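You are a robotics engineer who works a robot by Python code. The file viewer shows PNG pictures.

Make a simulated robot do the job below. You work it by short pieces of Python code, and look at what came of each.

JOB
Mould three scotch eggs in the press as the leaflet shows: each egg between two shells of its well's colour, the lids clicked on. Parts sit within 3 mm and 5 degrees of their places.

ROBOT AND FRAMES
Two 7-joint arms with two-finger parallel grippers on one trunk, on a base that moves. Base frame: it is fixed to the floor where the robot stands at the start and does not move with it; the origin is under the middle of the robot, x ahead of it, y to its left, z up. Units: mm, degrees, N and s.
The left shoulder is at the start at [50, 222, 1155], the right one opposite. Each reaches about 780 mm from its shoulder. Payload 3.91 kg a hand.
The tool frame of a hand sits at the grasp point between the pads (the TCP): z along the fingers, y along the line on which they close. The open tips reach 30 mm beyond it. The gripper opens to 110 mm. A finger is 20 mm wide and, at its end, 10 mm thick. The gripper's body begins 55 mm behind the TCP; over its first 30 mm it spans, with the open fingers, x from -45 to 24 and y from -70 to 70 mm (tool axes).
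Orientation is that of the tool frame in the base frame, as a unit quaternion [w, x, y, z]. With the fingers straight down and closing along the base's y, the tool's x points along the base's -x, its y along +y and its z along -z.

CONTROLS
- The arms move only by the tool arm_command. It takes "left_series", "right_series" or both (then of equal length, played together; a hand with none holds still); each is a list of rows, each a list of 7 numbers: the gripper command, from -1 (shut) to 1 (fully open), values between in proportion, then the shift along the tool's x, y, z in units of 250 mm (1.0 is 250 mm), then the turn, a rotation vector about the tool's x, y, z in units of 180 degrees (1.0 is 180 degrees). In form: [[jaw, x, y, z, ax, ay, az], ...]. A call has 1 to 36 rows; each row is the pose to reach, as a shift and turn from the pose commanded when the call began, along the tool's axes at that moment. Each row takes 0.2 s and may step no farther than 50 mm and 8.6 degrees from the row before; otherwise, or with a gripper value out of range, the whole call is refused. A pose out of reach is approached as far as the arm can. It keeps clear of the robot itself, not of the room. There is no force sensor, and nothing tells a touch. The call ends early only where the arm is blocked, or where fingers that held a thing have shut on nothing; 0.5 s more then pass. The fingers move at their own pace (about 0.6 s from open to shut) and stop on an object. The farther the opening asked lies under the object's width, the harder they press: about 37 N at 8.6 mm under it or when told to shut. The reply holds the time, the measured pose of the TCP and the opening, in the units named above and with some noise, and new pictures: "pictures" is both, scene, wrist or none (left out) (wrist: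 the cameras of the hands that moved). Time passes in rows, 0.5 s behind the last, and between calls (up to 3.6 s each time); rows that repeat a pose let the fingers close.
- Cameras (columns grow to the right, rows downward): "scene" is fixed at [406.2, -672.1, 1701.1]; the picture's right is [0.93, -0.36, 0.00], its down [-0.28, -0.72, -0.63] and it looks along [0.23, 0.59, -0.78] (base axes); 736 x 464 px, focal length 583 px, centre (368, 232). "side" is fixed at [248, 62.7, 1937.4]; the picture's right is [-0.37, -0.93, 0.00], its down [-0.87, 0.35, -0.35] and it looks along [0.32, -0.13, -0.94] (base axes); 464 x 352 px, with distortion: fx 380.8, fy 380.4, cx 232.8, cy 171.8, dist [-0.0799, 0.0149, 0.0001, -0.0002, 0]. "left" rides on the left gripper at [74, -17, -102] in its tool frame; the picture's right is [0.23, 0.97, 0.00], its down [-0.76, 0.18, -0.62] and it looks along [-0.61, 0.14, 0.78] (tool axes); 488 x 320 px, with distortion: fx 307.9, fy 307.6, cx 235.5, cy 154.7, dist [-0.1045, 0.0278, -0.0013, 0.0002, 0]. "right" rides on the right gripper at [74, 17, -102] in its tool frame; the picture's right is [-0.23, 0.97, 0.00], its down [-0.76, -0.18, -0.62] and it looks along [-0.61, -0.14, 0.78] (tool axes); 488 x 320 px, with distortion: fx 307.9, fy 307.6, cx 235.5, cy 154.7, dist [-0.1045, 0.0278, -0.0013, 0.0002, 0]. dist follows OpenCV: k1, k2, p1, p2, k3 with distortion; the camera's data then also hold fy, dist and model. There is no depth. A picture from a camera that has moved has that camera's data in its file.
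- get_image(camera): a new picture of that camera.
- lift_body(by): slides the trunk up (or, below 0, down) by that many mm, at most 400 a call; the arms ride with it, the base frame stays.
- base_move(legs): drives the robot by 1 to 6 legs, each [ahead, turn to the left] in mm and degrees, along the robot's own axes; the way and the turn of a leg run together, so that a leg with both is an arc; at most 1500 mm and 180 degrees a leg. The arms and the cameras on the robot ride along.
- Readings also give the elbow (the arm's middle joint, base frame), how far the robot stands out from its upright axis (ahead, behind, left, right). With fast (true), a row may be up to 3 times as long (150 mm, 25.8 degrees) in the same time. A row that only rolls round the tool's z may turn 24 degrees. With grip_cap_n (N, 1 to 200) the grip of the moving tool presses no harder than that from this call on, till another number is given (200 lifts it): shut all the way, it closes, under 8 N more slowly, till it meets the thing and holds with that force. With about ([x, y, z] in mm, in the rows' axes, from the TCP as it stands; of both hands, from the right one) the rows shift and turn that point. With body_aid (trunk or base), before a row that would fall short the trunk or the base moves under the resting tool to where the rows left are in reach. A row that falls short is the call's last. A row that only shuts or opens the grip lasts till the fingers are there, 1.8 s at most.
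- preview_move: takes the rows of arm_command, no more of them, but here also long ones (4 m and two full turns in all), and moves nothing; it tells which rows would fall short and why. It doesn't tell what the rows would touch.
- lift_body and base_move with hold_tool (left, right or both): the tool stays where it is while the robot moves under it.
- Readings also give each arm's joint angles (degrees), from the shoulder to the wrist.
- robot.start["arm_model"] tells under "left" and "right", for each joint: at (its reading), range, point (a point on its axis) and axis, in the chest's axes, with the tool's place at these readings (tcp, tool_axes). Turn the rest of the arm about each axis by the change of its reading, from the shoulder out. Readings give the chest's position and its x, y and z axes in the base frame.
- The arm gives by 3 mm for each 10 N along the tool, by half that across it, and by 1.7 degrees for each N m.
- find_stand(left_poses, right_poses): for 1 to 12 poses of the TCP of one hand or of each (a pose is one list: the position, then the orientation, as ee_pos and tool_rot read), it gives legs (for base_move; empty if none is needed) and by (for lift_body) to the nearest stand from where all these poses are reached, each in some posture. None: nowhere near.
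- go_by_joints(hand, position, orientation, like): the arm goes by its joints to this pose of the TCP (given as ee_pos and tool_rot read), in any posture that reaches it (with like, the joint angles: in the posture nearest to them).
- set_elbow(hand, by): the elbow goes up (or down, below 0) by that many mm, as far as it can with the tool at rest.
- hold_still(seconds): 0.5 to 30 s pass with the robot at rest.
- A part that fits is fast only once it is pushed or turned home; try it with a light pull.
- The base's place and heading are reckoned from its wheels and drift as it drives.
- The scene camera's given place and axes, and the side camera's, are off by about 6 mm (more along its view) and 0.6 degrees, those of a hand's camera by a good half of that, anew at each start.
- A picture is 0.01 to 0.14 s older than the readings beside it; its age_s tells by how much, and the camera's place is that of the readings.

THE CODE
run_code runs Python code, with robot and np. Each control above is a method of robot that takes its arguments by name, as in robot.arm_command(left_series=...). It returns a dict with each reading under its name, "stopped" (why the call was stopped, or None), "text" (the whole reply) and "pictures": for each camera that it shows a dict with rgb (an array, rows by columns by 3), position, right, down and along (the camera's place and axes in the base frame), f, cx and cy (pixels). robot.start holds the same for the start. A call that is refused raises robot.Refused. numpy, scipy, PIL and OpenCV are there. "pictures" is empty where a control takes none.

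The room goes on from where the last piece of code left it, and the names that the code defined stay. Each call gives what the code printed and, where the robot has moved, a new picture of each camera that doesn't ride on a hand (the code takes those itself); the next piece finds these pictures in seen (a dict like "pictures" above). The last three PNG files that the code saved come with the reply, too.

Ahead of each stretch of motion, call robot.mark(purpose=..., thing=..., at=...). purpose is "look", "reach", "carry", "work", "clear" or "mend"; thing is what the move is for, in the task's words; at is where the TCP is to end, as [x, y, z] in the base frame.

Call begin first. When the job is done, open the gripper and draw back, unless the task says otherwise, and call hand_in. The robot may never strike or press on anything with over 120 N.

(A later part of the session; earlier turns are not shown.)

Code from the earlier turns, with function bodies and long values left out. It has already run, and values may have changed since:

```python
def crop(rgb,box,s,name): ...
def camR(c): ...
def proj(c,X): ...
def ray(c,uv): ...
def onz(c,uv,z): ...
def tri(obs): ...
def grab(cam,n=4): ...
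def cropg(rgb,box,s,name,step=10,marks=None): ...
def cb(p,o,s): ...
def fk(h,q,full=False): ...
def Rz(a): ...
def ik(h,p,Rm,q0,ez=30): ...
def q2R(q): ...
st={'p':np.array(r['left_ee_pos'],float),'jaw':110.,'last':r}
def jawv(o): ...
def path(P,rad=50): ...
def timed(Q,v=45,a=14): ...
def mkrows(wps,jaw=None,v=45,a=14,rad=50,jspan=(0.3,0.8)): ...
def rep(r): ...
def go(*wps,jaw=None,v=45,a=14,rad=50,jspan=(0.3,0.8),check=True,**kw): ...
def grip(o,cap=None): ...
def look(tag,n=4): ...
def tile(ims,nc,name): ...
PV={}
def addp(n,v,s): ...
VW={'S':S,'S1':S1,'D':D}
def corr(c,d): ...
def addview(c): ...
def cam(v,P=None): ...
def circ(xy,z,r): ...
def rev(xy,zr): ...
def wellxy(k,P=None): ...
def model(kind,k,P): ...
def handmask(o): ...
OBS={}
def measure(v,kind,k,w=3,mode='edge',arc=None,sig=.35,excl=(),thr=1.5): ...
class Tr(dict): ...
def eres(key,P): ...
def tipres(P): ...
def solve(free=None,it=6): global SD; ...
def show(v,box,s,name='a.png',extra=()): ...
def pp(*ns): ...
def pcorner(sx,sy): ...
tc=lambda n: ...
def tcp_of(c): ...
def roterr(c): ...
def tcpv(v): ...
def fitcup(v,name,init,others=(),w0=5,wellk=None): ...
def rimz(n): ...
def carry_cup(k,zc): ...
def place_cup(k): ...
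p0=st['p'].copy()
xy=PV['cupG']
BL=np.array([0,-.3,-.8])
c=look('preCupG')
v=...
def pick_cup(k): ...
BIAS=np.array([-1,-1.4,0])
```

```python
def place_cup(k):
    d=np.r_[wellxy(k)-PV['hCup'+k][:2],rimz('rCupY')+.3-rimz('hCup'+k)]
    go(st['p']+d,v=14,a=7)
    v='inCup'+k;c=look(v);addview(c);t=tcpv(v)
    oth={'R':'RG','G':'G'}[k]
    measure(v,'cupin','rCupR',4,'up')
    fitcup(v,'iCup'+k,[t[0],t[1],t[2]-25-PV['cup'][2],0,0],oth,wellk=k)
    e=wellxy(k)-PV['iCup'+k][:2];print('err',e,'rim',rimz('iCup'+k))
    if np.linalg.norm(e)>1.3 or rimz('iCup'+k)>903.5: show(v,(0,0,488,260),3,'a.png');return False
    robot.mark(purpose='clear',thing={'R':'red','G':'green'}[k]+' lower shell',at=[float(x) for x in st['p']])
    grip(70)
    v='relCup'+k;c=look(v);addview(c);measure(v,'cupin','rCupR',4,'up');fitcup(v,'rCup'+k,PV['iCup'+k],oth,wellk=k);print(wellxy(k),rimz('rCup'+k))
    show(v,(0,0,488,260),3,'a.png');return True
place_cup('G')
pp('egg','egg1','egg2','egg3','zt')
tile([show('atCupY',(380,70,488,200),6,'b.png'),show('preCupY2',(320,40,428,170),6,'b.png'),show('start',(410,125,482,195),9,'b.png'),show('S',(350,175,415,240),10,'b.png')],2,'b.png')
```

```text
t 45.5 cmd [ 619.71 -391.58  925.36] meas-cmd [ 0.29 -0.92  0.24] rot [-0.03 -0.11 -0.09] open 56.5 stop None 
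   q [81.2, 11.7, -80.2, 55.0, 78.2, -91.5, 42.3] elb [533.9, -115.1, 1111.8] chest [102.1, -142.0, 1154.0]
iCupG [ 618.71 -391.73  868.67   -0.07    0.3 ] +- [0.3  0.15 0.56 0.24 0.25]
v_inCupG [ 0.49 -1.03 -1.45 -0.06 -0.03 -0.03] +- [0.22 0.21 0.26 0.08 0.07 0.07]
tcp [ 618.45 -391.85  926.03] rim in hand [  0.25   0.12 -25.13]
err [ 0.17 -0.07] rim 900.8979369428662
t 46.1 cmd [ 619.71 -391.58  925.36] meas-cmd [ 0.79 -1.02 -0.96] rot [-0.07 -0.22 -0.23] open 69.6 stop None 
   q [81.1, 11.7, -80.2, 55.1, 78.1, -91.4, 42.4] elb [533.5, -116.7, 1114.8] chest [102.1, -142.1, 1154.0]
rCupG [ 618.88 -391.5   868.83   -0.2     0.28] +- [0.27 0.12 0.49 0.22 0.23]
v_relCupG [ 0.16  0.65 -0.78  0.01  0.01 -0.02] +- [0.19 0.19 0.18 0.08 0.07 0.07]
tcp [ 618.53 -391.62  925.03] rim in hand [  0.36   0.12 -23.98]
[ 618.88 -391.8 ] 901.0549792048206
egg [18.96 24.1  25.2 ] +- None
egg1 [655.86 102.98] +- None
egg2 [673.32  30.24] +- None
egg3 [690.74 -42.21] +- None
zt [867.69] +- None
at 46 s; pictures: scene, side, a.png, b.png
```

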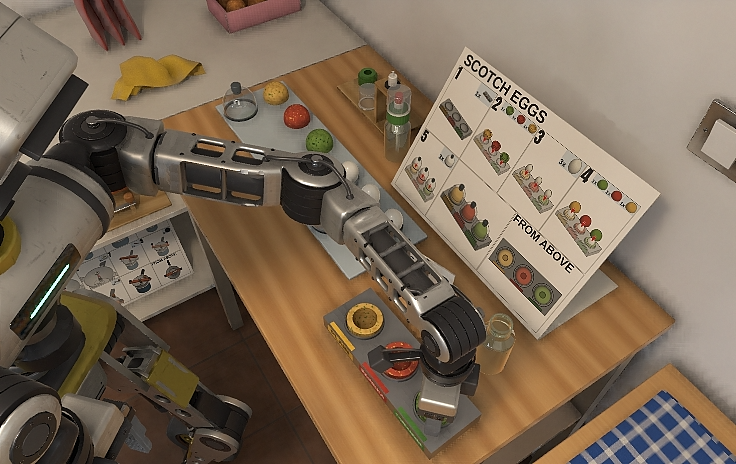

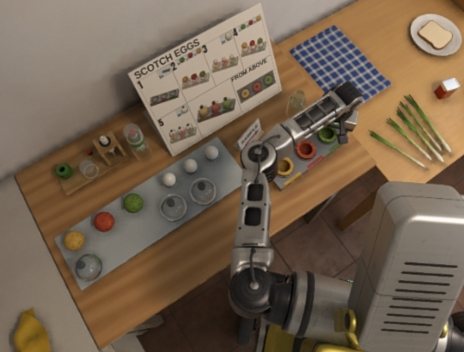

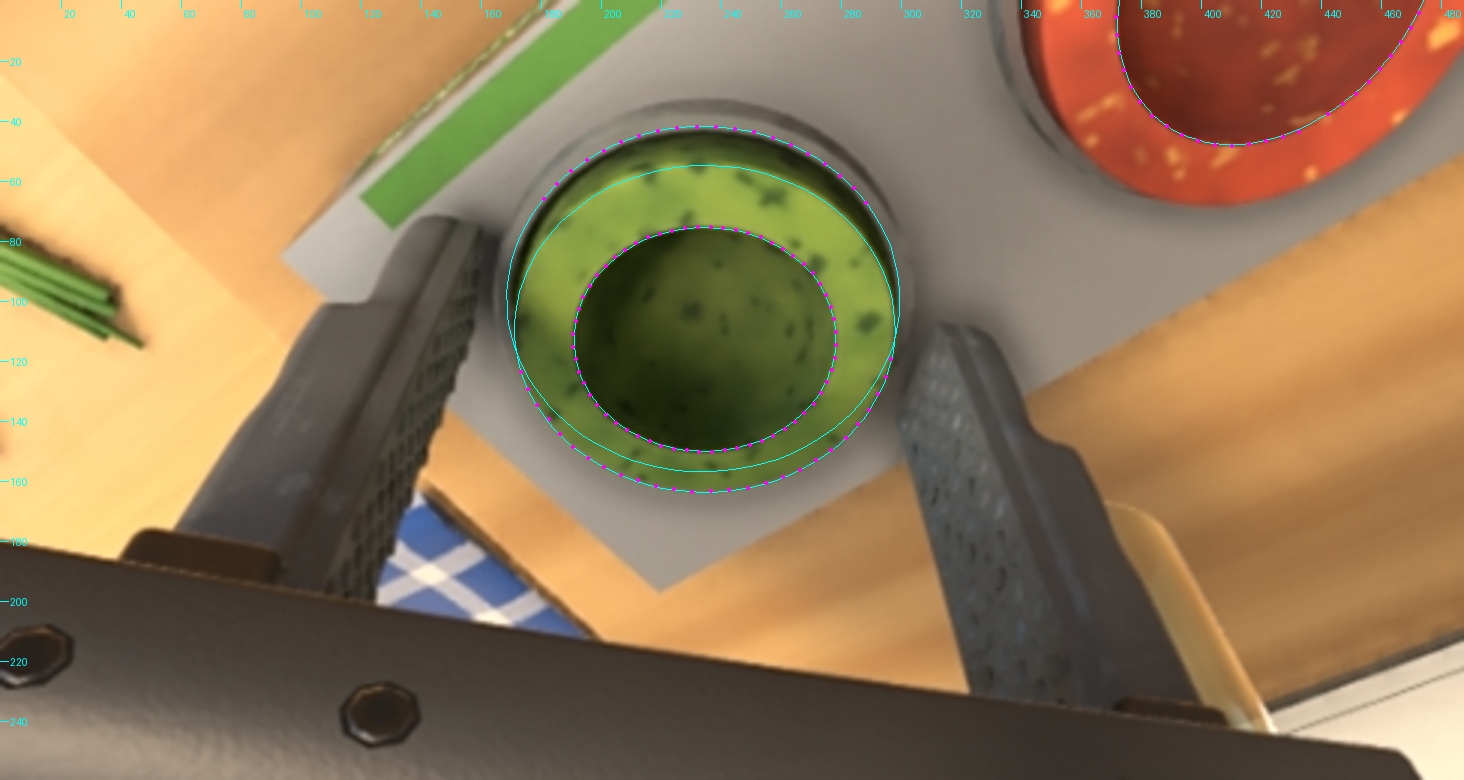

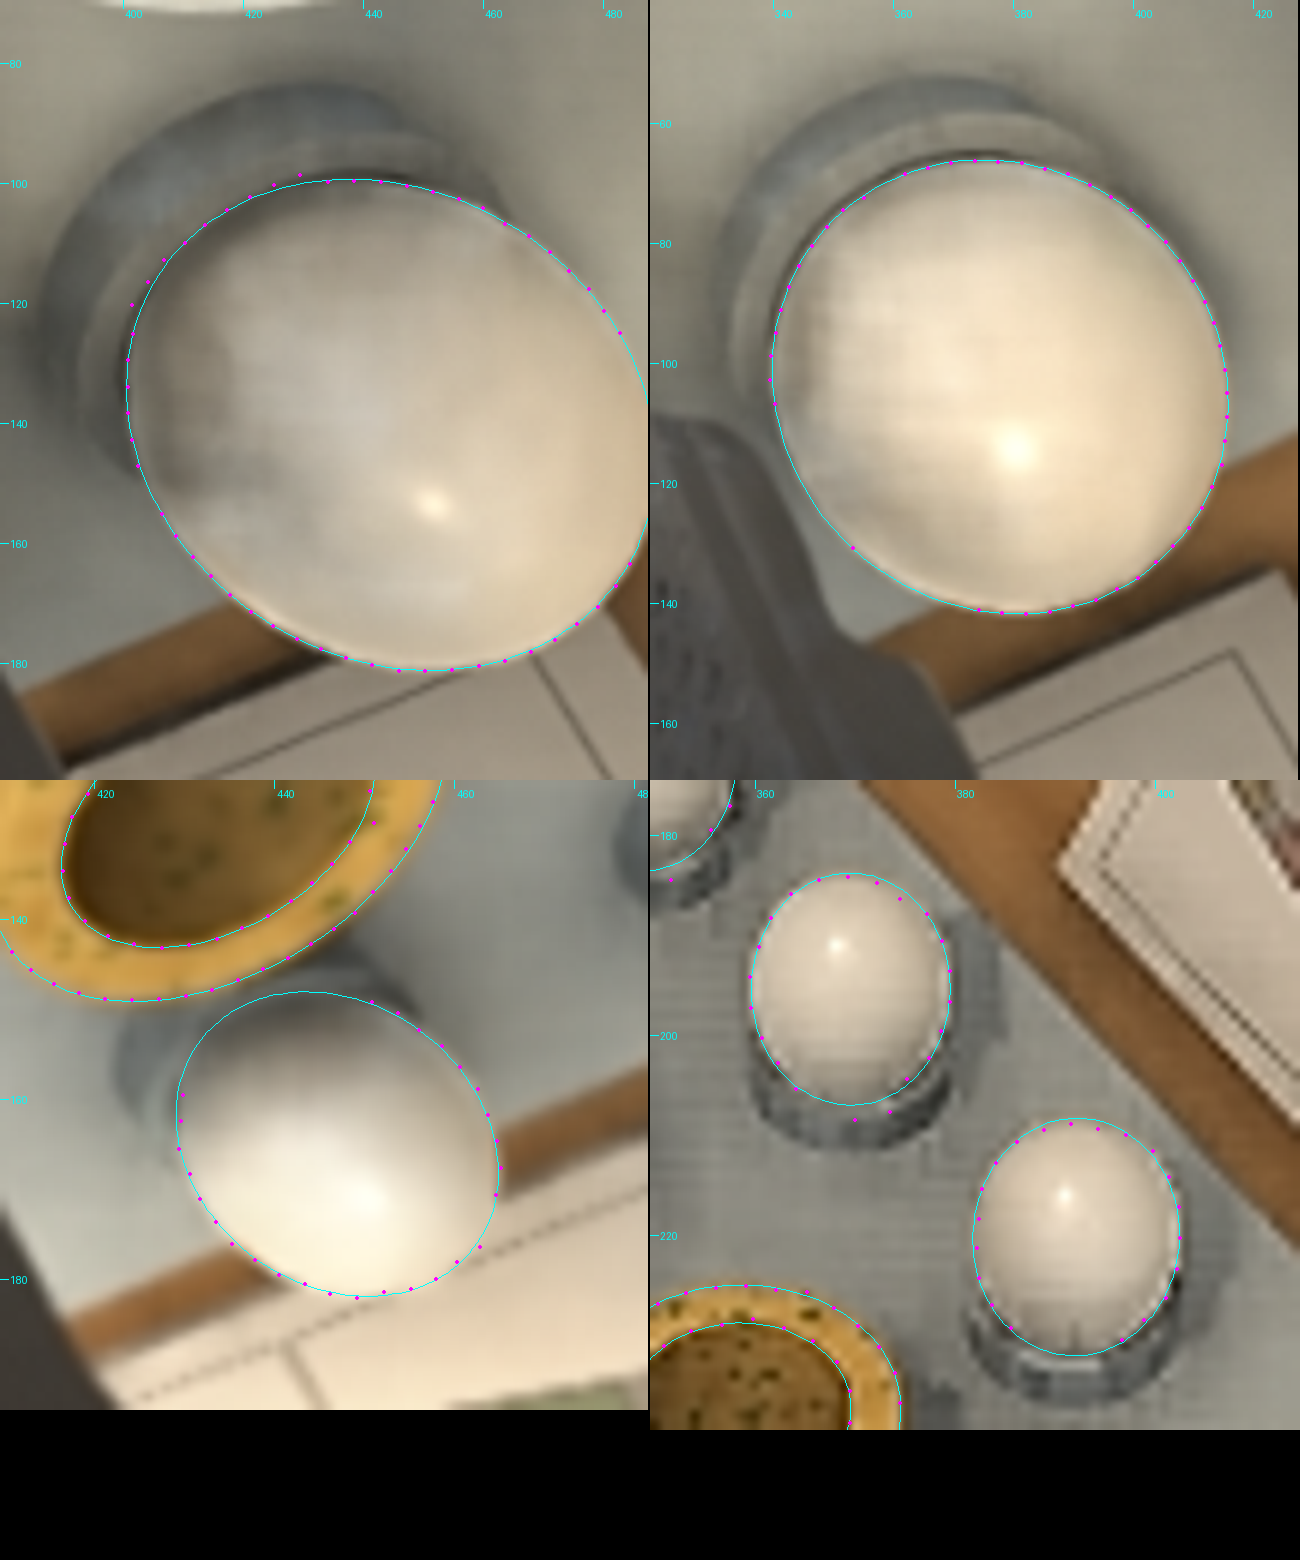

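```python
solve(it=2);pp('he','zt','cup','egg','well','press','rCupY','rCupR','rCupG');print([wellxy(k) for k in 'YRG'])
def eggz(n): return (PV[n][2] if len(PV[n])>2 else PV['zt'][0])+PV['egg'][1]
def to_egg(i,zc=985):
    n='egg'+i;xy=PV[n];B=np.array([-.5,-1.5,-.5])
    robot.mark(purpose='reach',thing='egg',at=[float(xy[0]),float(xy[1]),919])
    p0=st['p'].copy()
    go(np.r_[p0[:2],zc],np.r_[xy,zc]-B,np.r_[xy,952]-B,jaw=56,v=47,a=14,rad=[(35,70),(70,30)])
    v='preEgg'+i;c=look(v);addview(c)
    for w_ in(6,2):
        measure(v,'egg',n,w_,'down');solve(['v_'+v,n] if w_>2 else None,it=2)
    pp(n,'v_'+v,'egg');print(tcpv(v),eggz(n),len(OBS[(v,'egg',n)][0]))
    show(v,(0,0,488,260),3,'a.png')
to_egg('3')
```

```text
he [ 0.22 -2.25  6.63  0.38 -0.17  0.01] +- [0.22 0.25 0.83 0.08 0.07 0.05]
zt [867.77] +- [0.78]
cup [28.6  19.74 32.13 42.63] +- [0.07 0.04 0.25 0.29]
egg [18.98 24.06 25.21] +- [0.07 0.29 0.1 ]
well [892.46  30.96] +- [0.76 0.07]
press [ 594.58 -307.29   16.01   88.  ] +- [0.45 0.27 0.05 0.11]
rCupY [ 570.62 -222.91  868.16   -0.24    0.16] +- [0.52 0.29 0.93 0.23 0.25]
rCupR [ 595.62 -307.44  867.85    0.03   -0.15] +- [0.46 0.28 0.81 0.21 0.24]
rCupG [ 619.19 -391.74  868.16   -0.2     0.26] +- [0.54 0.33 0.95 0.22 0.25]
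[array([ 570.31, -222.71]), array([ 594.58, -307.29]), array([ 618.85, -391.88])]
t 49.0 cmd [691.35 -40.76 952.5 ] meas-cmd [ 0.25 -2.14  0.5 ] rot [ 0.18  0.19 -0.23] open 54.8 stop None 
   q [76.3, 72.4, -75.6, 94.5, 86.0, -91.8, 21.3] elb [513.3, 184.7, 1133.7] chest [102.1, -142.7, 1156.5]
egg3 [690.74 -42.22] +- [0.47 0.27]
v_preEgg3 [-0.09  0.92  0.33  0.05  0.01  0.  ] +- [0.3  0.3  0.54 0.07 0.08 0.08]
egg [18.99 24.05 25.21] +- [0.07 0.29 0.1 ]
[690.47 -42.04 951.18] 891.8015198923138 49
at 49 s; pictures: scene, side, a.png
```

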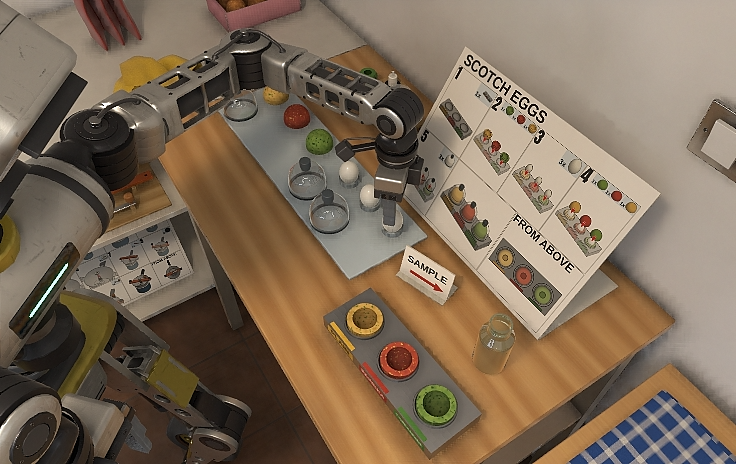

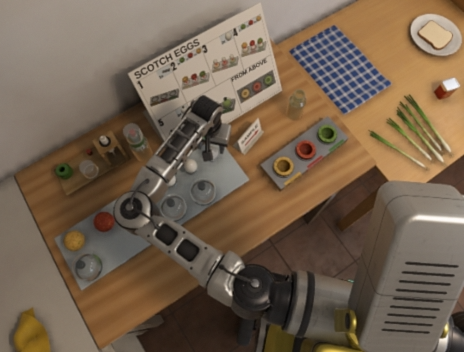

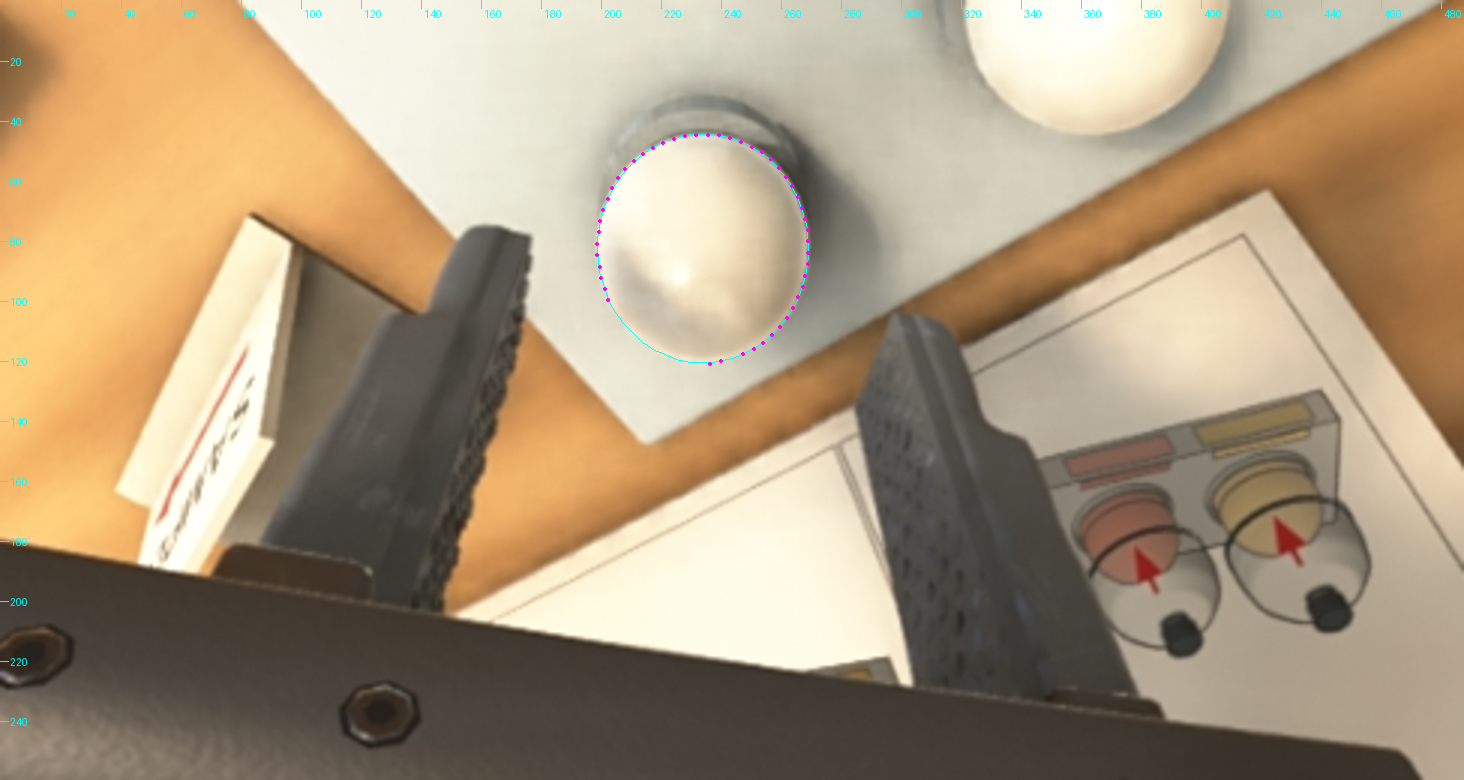

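```python
def pick_egg(i,off=27.2):
    n='egg'+i;d=np.r_[PV[n],eggz(n)+off]-tcpv('preEgg'+i)
    go(st['p']+d,v=25,a=12)
    v='atEgg'+i;c=look(v,2);addview(c);measure(v,'egg',n,6,'down',thr=2)
    ok=(v,'egg',n) in OBS and len(OBS[(v,'egg',n)][0])>30
    if ok: solve(['v_'+v],3);e=np.r_[PV[n],eggz(n)]-tcpv(v);print('egg-tcp',e,np.median(abs(eres((v,'egg',n),PV))))
    if not ok or np.median(abs(eres((v,'egg',n),PV)))>.8 or np.linalg.norm(e[:2])>2.5 or e[2]<-29.2: show(v,(0,0,488,260),3,'a.png');raise RuntimeError('check')
    r=grip(0,10);assert 34<r['left_opening']<40
def fitegg(v,n,init,k,w0=5,arcs=((200,340),)):
    addp(n,init,np.array([5,5,5,3,3]))
    for w_ in(w0,2):
        measure(v,'egg',n,w_,'edge');measure(v,'cupin','rCup'+k,min(w_,4),'up',excl=[('egg',n)]);measure(v,'well',k,min(w_,3),'ridge',excl=[('cuprim','rCup'+k)],arc=(215,325))
        measure(v,'cuprim','rCup'+k,min(w_,3),'chroma',excl=[('egg',n)],arc=(0,180))
        solve([n,'v_'+v],it=3)
    pp(n,'v_'+v);print('tcp',tcpv(v),'cup',PV['rCup'+k][:2],rimz('rCup'+k),'eggz',eggz(n),'in hand',np.r_[PV[n][:2],eggz(n)]-tcpv(v))
def carry_egg(k,zc=988):
    w=PV['rCup'+k][:2];robot.mark(purpose='carry',thing='egg',at=[float(w[0]),float(w[1]),932])
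    p0=st['p'].copy()
    go(np.r_[p0[:2],zc],np.r_[w,zc]-BIAS,np.r_[w,960]-BIAS,v=42,a=12,rad=[(45,50),(70,24)])
    v='hovEgg'+k;c=look(v);addview(c);t=tcpv(v)
    fitegg(v,'hEgg'+k,[t[0],t[1],t[2]-27-PV['egg'][1],0,0],k)
    show(v,(100,0,400,200),4.5,'a.png')
pick_egg('3');BIAS=np.array([-1,-1.2,0]);carry_egg('Y')
```

```text
t 50.3 cmd [691.62 -40.94 920.33] meas-cmd [ 0.48 -2.26 -0.63] rot [ 0.18  0.19 -0.23] open 54.8 stop None 
   q [72.5, 71.9, -76.9, 93.7, 84.4, -87.0, 21.2] elb [514.7, 183.0, 1125.9] chest [102.1, -142.7, 1156.5]
egg-tcp [ -0.27   0.35 -25.62] 0.7747403704176923
t 51.8 cmd [691.62 -40.94 920.33] meas-cmd [ 0.48 -2.16 -0.83] rot [ 0.18  0.19 -0.23] open 35.9 stop None 
   q [72.5, 71.9, -76.9, 93.7, 84.3, -87.0, 21.2] elb [514.7, 183.0, 1125.9] chest [102.1, -142.7, 1156.5]
t 54.4 cmd [ 571.57 -221.68  960.  ] meas-cmd [-1.27 -2.22  0.7 ] rot [ 0.03  0.11 -0.23] open 36.1 stop None 
   q [79.5, 47.3, -77.3, 105.9, 84.6, -96.6, 57.4] elb [561.1, 64.2, 1117.9] chest [103.6, -142.3, 1152.6]
hEggY [ 570.77 -222.82  907.63    0.77    1.33] +- [0.51 0.21 0.97 0.73 0.89]
v_hovEggY [ 0.34 -0.47 -0.9  -0.04 -0.02 -0.  ] +- [0.22 0.26 0.47 0.07 0.07 0.08]
tcp [ 570.95 -223.07  958.4 ] cup [ 570.57 -222.88] 900.2987241556207 eggz 931.6773159073258 in hand [ -0.19   0.25 -26.72]
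at 54 s; pictures: scene, side, a.png
```

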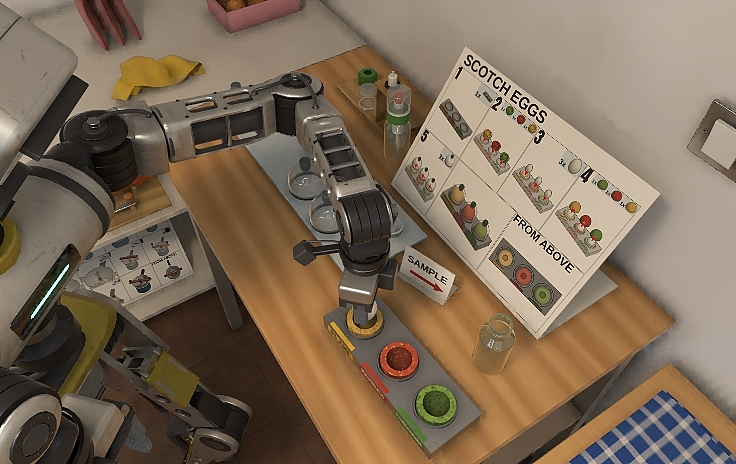

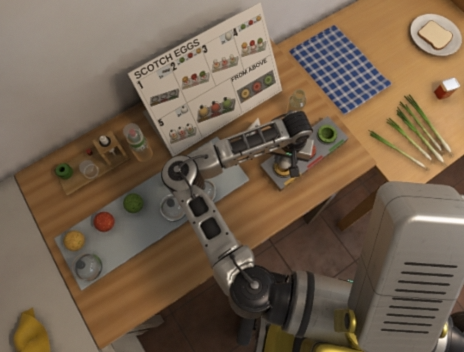

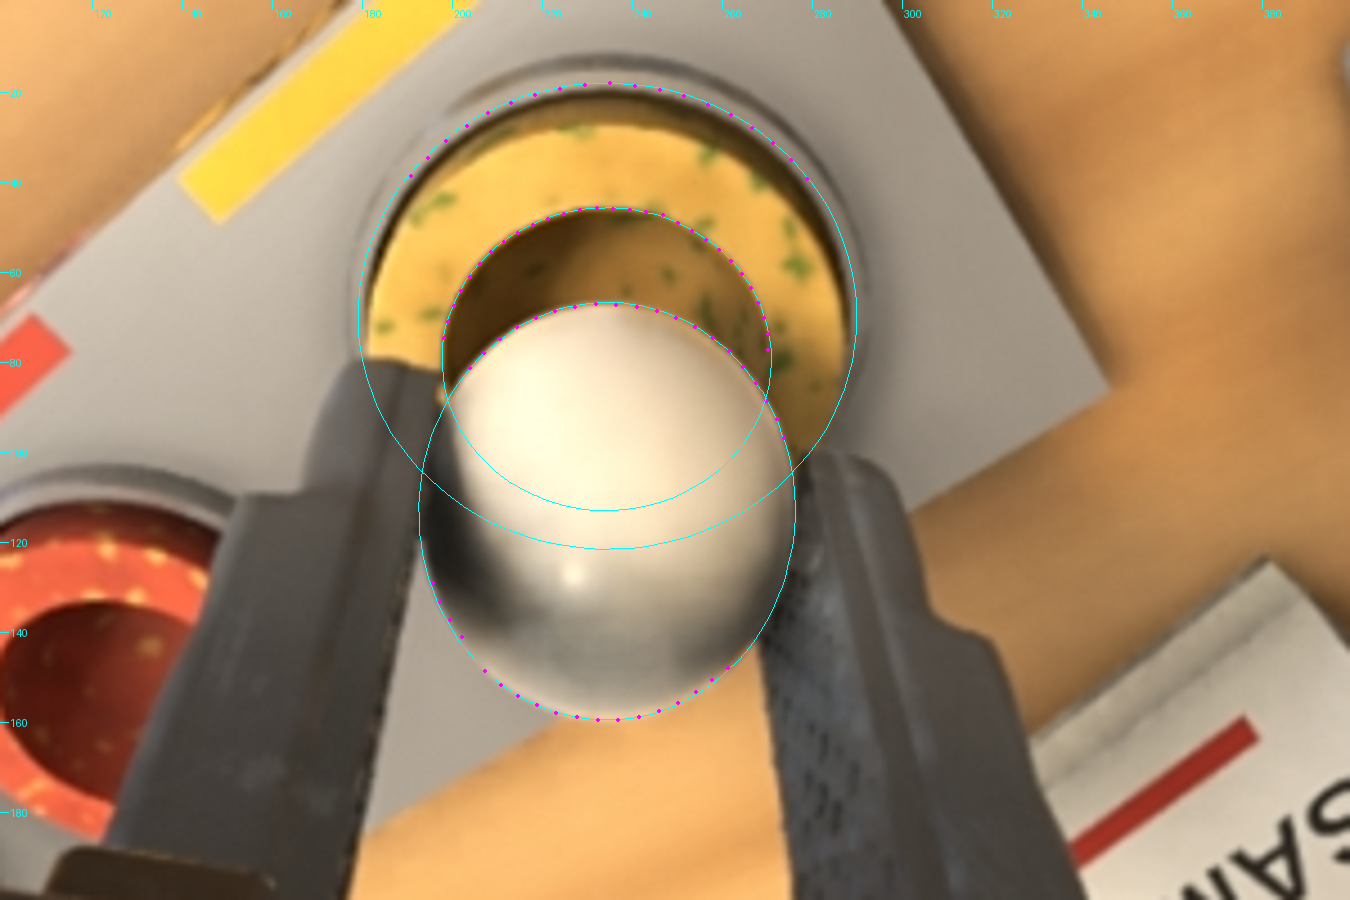

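```python
def place_egg(k,clr=32.2):
    d=np.r_[PV['rCup'+k][:2]-PV['hEgg'+k][:2],rimz('rCup'+k)+clr-tcpv('hovEgg'+k)[2]]
    go(st['p']+d,v=14,a=7)
    v='inEgg'+k;c=look(v);addview(c)
    fitegg(v,'iEgg'+k,np.r_[PV['hEgg'+k][:3]+d,0,0],k)
    e=PV['rCup'+k][:2]-PV['iEgg'+k][:2];print('err',e)
    show(v,(100,0,400,200),4,'a.png');return e
def rel_egg(k):
    robot.mark(purpose='clear',thing='egg',at=[float(x) for x in st['p']])
    grip(56)
    v='relEgg'+k;c=look(v);addview(c);fitegg(v,'rEgg'+k,np.r_[PV['iEgg'+k][:3]-[0,0,3],0,0],k)
    show(v,(100,0,400,200),4,'b.png')
e=place_egg('Y')
if np.linalg.norm(e)<1.1: rel_egg('Y')
```

```text
t 55.5 cmd [ 571.37 -221.74  934.1 ] meas-cmd [ 0.13 -0.56 -0.1 ] rot [ 0.03  0.11 -0.23] open 36.1 stop None 
   q [77.4, 47.6, -79.8, 105.9, 82.3, -93.0, 57.2] elb [559.1, 66.4, 1110.9] chest [102.2, -143.1, 1153.8]
iEggY [ 569.91 -222.09  882.18   -0.45    0.38] +- [0.55 0.26 1.07 1.07 1.08]
v_inEggY [ 1.51 -1.04 -0.01 -0.04 -0.07 -0.01] +- [0.23 0.29 0.54 0.08 0.08 0.08]
tcp [ 569.93 -222.4   932.88] cup [ 570.57 -222.88] 900.2987241556207 eggz 906.2296863673101 in hand [ -0.02   0.31 -26.65]
err [ 0.66 -0.79]
t 56.1 cmd [ 571.37 -221.74  934.1 ] meas-cmd [ 0.13 -0.56 -0.2 ] rot [ 0.03  0.11 -0.23] open 55.9 stop None 
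   q [77.4, 47.7, -79.8, 105.9, 82.3, -93.0, 57.2] elb [559.1, 66.4, 1110.9] chest [102.1, -143.2, 1153.8]
rEggY [ 567.58 -220.05  881.99    3.01  -14.53] +- [0.55 0.25 1.05 1.15 1.19]
v_relEggY [ 1.86 -0.67 -0.87 -0.04 -0.08 -0.01] +- [0.22 0.24 0.38 0.07 0.08 0.08]
tcp [ 569.82 -221.99  933.78] cup [ 570.57 -222.88] 900.2987241556207 eggz 906.0397446712286 in hand [ -2.24   1.94 -27.74]
at 56 s; pictures: scene, side, a.png, b.png
```

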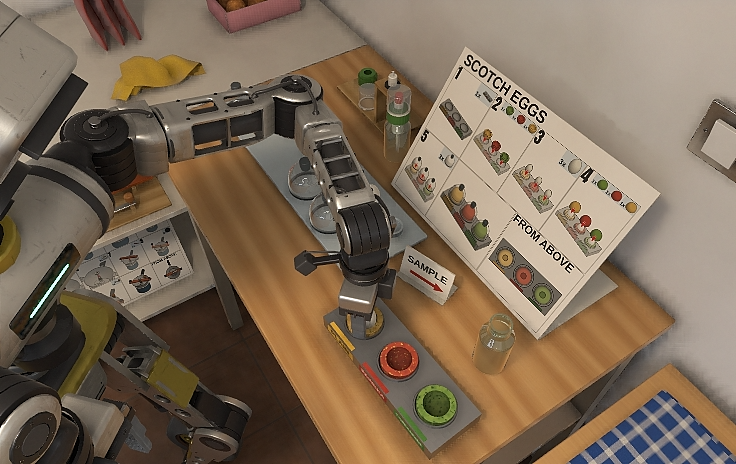

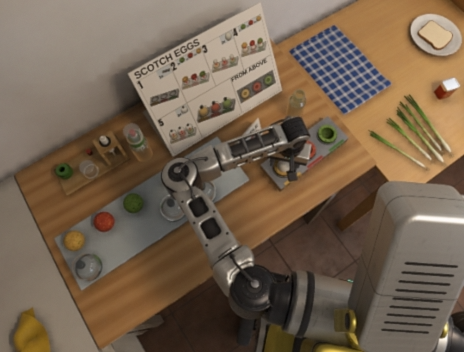

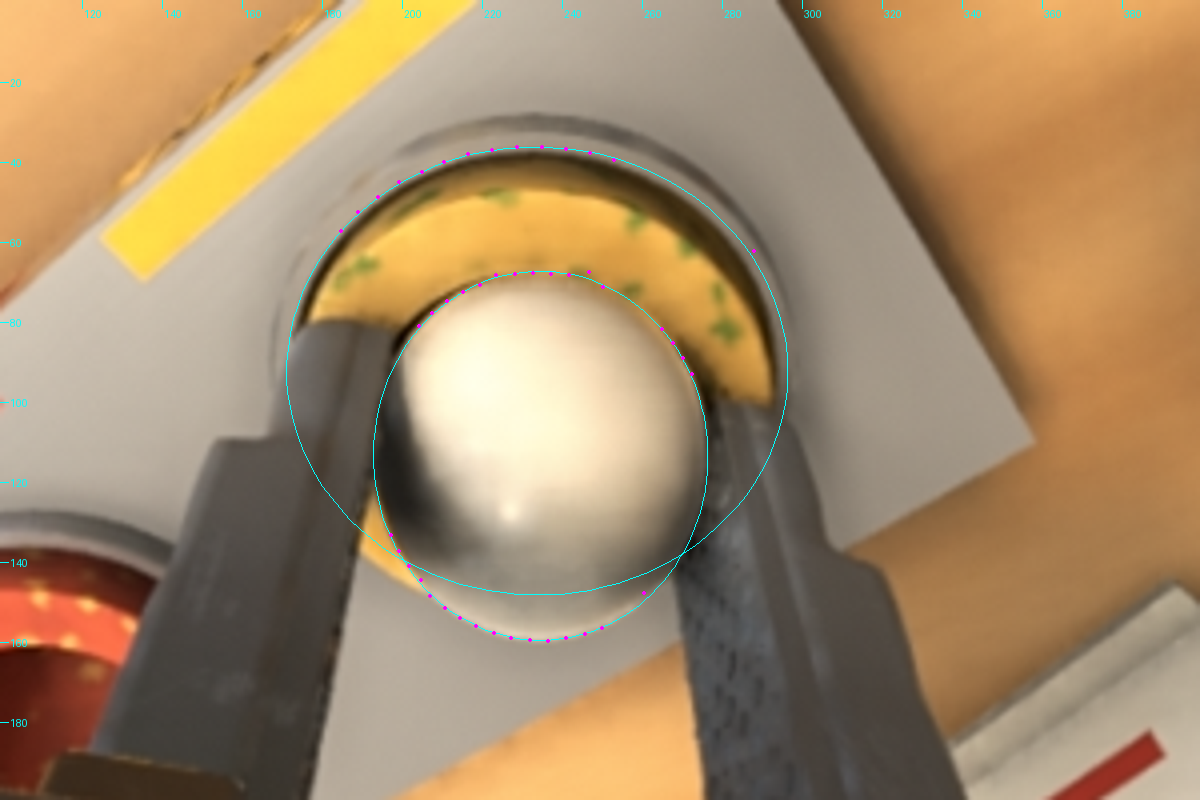

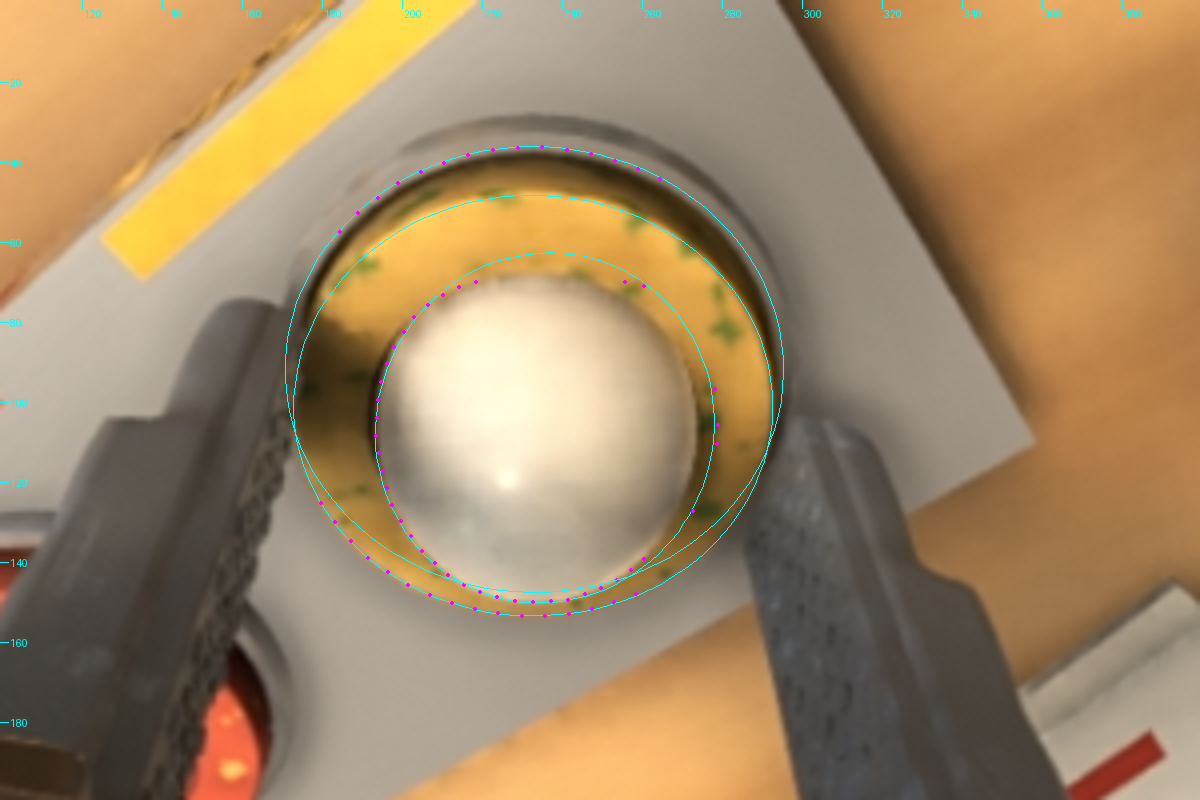

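```python
def fitseated(v,k):
    n='rEgg'+k;addp(n,np.r_[PV['rCup'+k][:2],rimz('rCup'+k)-1-PV['egg'][1],0,0],np.array([.6,.6,3,5,5]))
    for w_ in(4,2):
        measure(v,'egg',n,w_,'chroma',arc=(350,190));measure(v,'well',k,min(w_,3),'ridge',excl=[('cuprim','rCup'+k)],arc=(215,325))
        measure(v,'cuprim','rCup'+k,min(w_,3),'chroma',excl=[('egg',n)],arc=(0,180));solve([n,'v_'+v],it=3)
    pp(n);print('eggz',eggz(n),'cup',PV['rCup'+k][:2],rimz('rCup'+k))
    show(v,(150,10,320,180),6,'b.png',extra=[('cupin','rCup'+k)])
fitseated('relEggY','Y')
```

```text
rEggY [ 570.02 -222.52  875.18   -1.3     2.71] +- [0.46 0.24 0.74 1.55 2.43]
eggz 899.223787936734 cup [ 570.57 -222.88] 900.2987241556207
at 56 s; pictures: b.png
```

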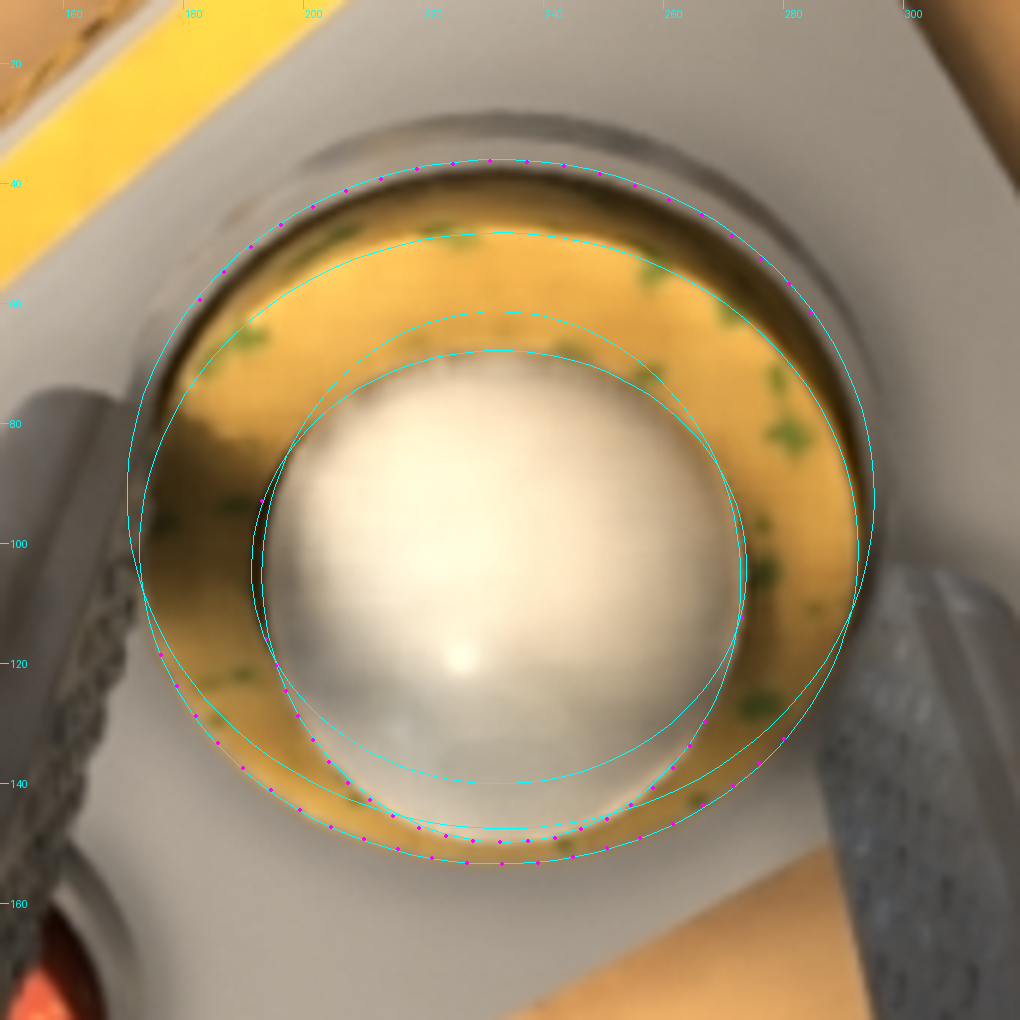

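```python
to_egg('2',990)
VW['S4']=grab('scene',8);VW['D4']=grab('side',8)
for w_ in(2,1.5):
    measure('S4','egg','rEggY',w_,'chroma',arc=(170,10))
    for k in'YRG': measure('S4','cuprim','rCup'+k,w_,'chroma',arc=(170,10),excl=[('egg','rEggY')])
    for k in'RG': measure('S4','cupin','rCup'+k,w_,'up')
    solve(['rEggY'],it=2)
pp('rEggY');print(eggz('rEggY'))
show('S4',(330,285,470,435),7,'b.png')
```

```text
t 58.8 cmd [673.84  31.77 952.5 ] meas-cmd [ 0.06 -0.17  1.7 ] rot [ 0.03  0.11 -0.23] open 55.9 stop None 
   q [72.0, 85.3, -72.8, 99.9, 88.7, -89.5, 14.2] elb [472.6, 233.3, 1147.3] chest [102.1, -143.2, 1153.8]
egg2 [673.62  30.21] +- [0.42 0.29]
v_preEgg2 [-0.34  0.48  0.14  0.03  0.02  0.01] +- [0.32 0.3  0.53 0.07 0.08 0.08]
egg [19.05 23.95 25.38] +- [0.06 0.28 0.09]
[673.87  30.21 952.74] 891.2708041139675 49
rEggY [ 570.84 -223.13  873.74   -0.9     3.24] +- [0.21 0.14 0.34 1.36 1.89]
897.691698867318
at 59 s; pictures: scene, side, a.png, b.png
```

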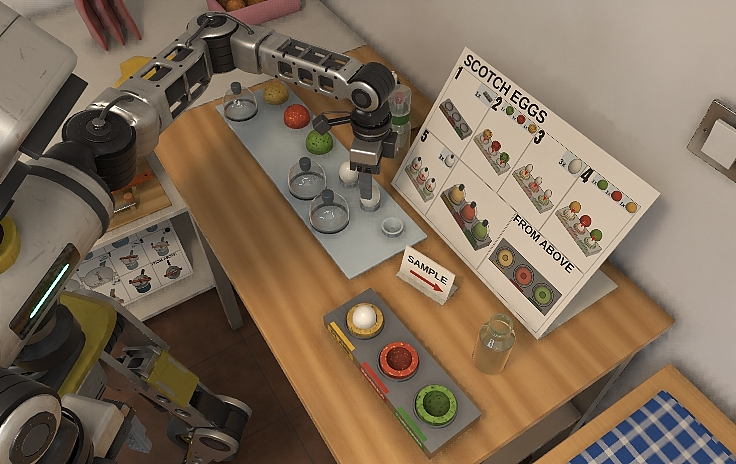

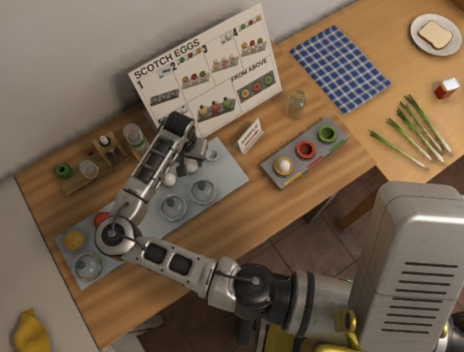

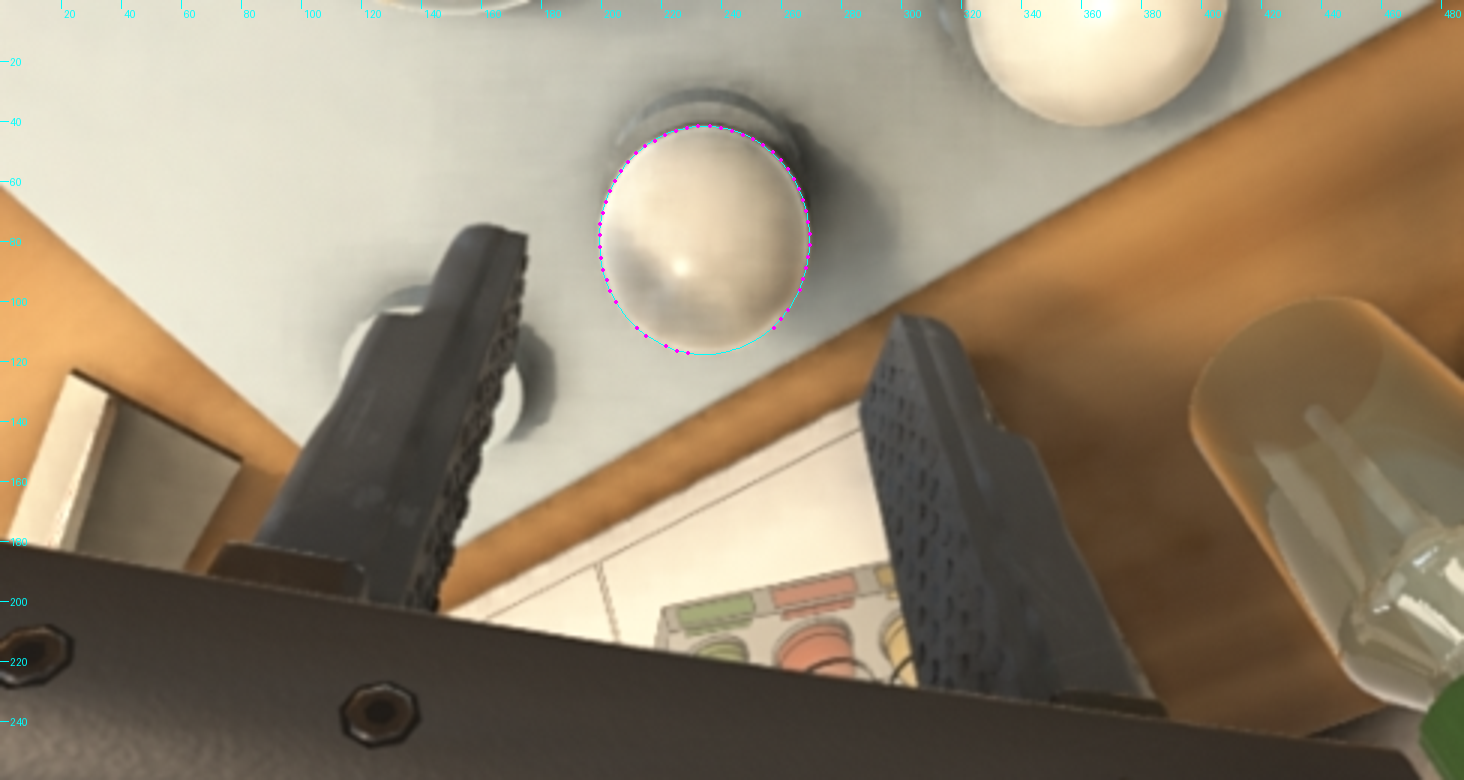

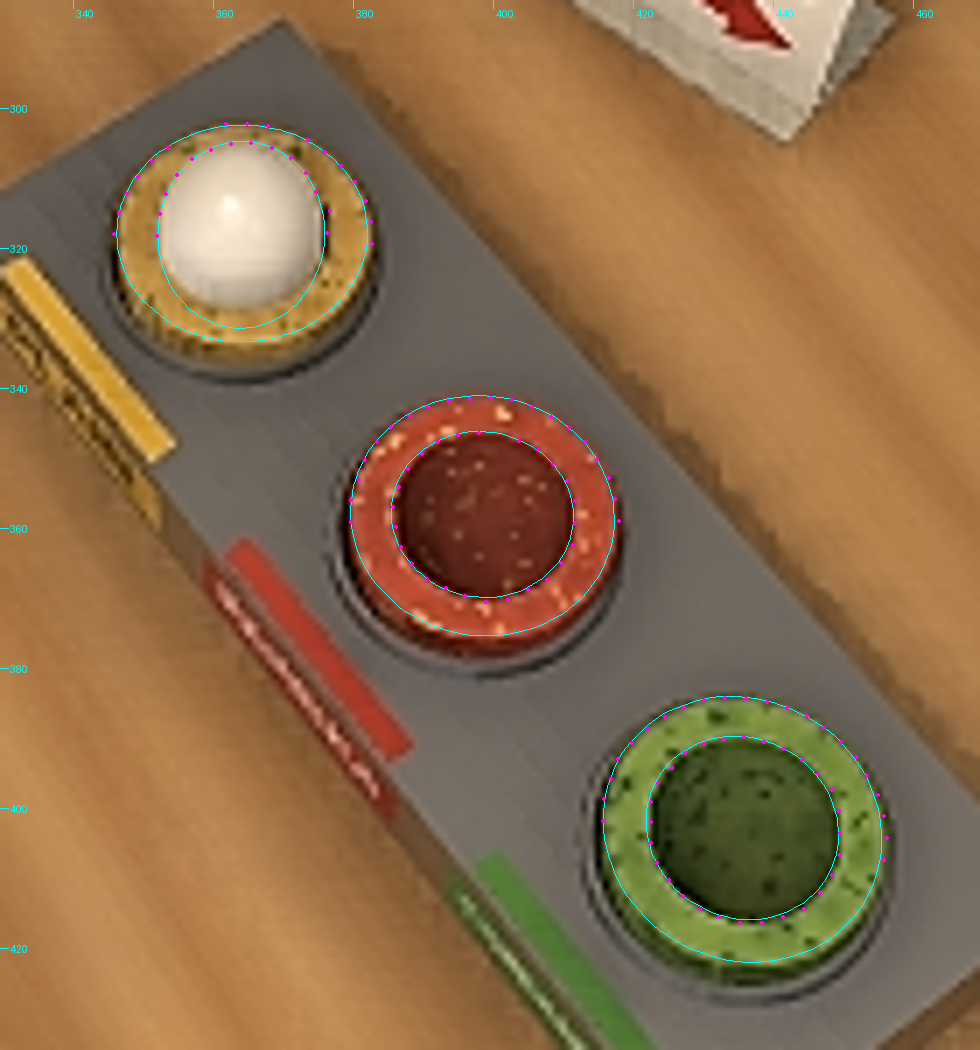

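```python
def pick_egg(i,off=28.3):
    n='egg'+i;d=np.r_[PV[n],eggz(n)+off]-tcpv('preEgg'+i)
    go(st['p']+d,v=25,a=12)
    v='atEgg'+i;c=look(v,2);addview(c);measure(v,'egg',n,6,'down',thr=2)
    ok=(v,'egg',n) in OBS and len(OBS[(v,'egg',n)][0])>30
    if ok:
        solve(['v_'+v],3);measure(v,'egg',n,2,'down',thr=2);solve(['v_'+v],3);e=np.r_[PV[n],eggz(n)]-tcpv(v);print('egg-tcp',e,np.median(abs(eres((v,'egg',n),PV))))
    if not ok or np.median(abs(eres((v,'egg',n),PV)))>1 or np.linalg.norm(e[:2])>2.5 or e[2]<-29.6: show(v,(0,0,488,260),3,'a.png');raise RuntimeError('check')
    r=grip(0,10);assert 34<r['left_opening']<40
pick_egg('2');carry_egg('R',1000)
```

```text
t 59.9 cmd [673.59  31.77 919.33] meas-cmd [-0.19 -0.57 -0.43] rot [ 0.03  0.11 -0.23] open 55.9 stop None 
   q [68.1, 85.0, -75.0, 99.6, 87.2, -83.6, 14.4] elb [472.8, 232.7, 1143.2] chest [102.1, -143.2, 1153.8]
egg-tcp [  1.27  -0.26 -27.05] 0.5809140885222845
t 62.1 cmd [673.59  31.77 919.33] meas-cmd [-0.09 -0.47 -0.43] rot [ 0.03  0.11 -0.09] open 35.9 stop None 
   q [68.1, 85.0, -75.0, 99.7, 87.1, -83.6, 14.6] elb [472.8, 232.7, 1143.2] chest [102.2, -143.0, 1153.8]
t 65.4 cmd [ 596.89 -306.53  960.  ] meas-cmd [ 0.91 -0.17 -0.7 ] rot [ 0.03  0.11 -0.23] open 35.9 stop None 
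   q [82.5, 30.9, -79.5, 84.5, 83.1, -95.9, 52.6] elb [564.1, -17.2, 1122.0] chest [101.5, -141.6, 1153.4]
hEggR [ 597.78 -307.99  907.97    1.1     0.14] +- [0.53 0.22 1.   0.74 1.04]
v_hovEggR [ 1.   -0.64 -0.3  -0.04 -0.05 -0.01] +- [0.22 0.25 0.45 0.07 0.07 0.08]
tcp [ 597.01 -307.6   959.28] cup [ 595.89 -307.73] 899.6645938165207 eggz 931.9154807781554 in hand [  0.76  -0.38 -27.36]
at 65 s; pictures: scene, side, a.png
```

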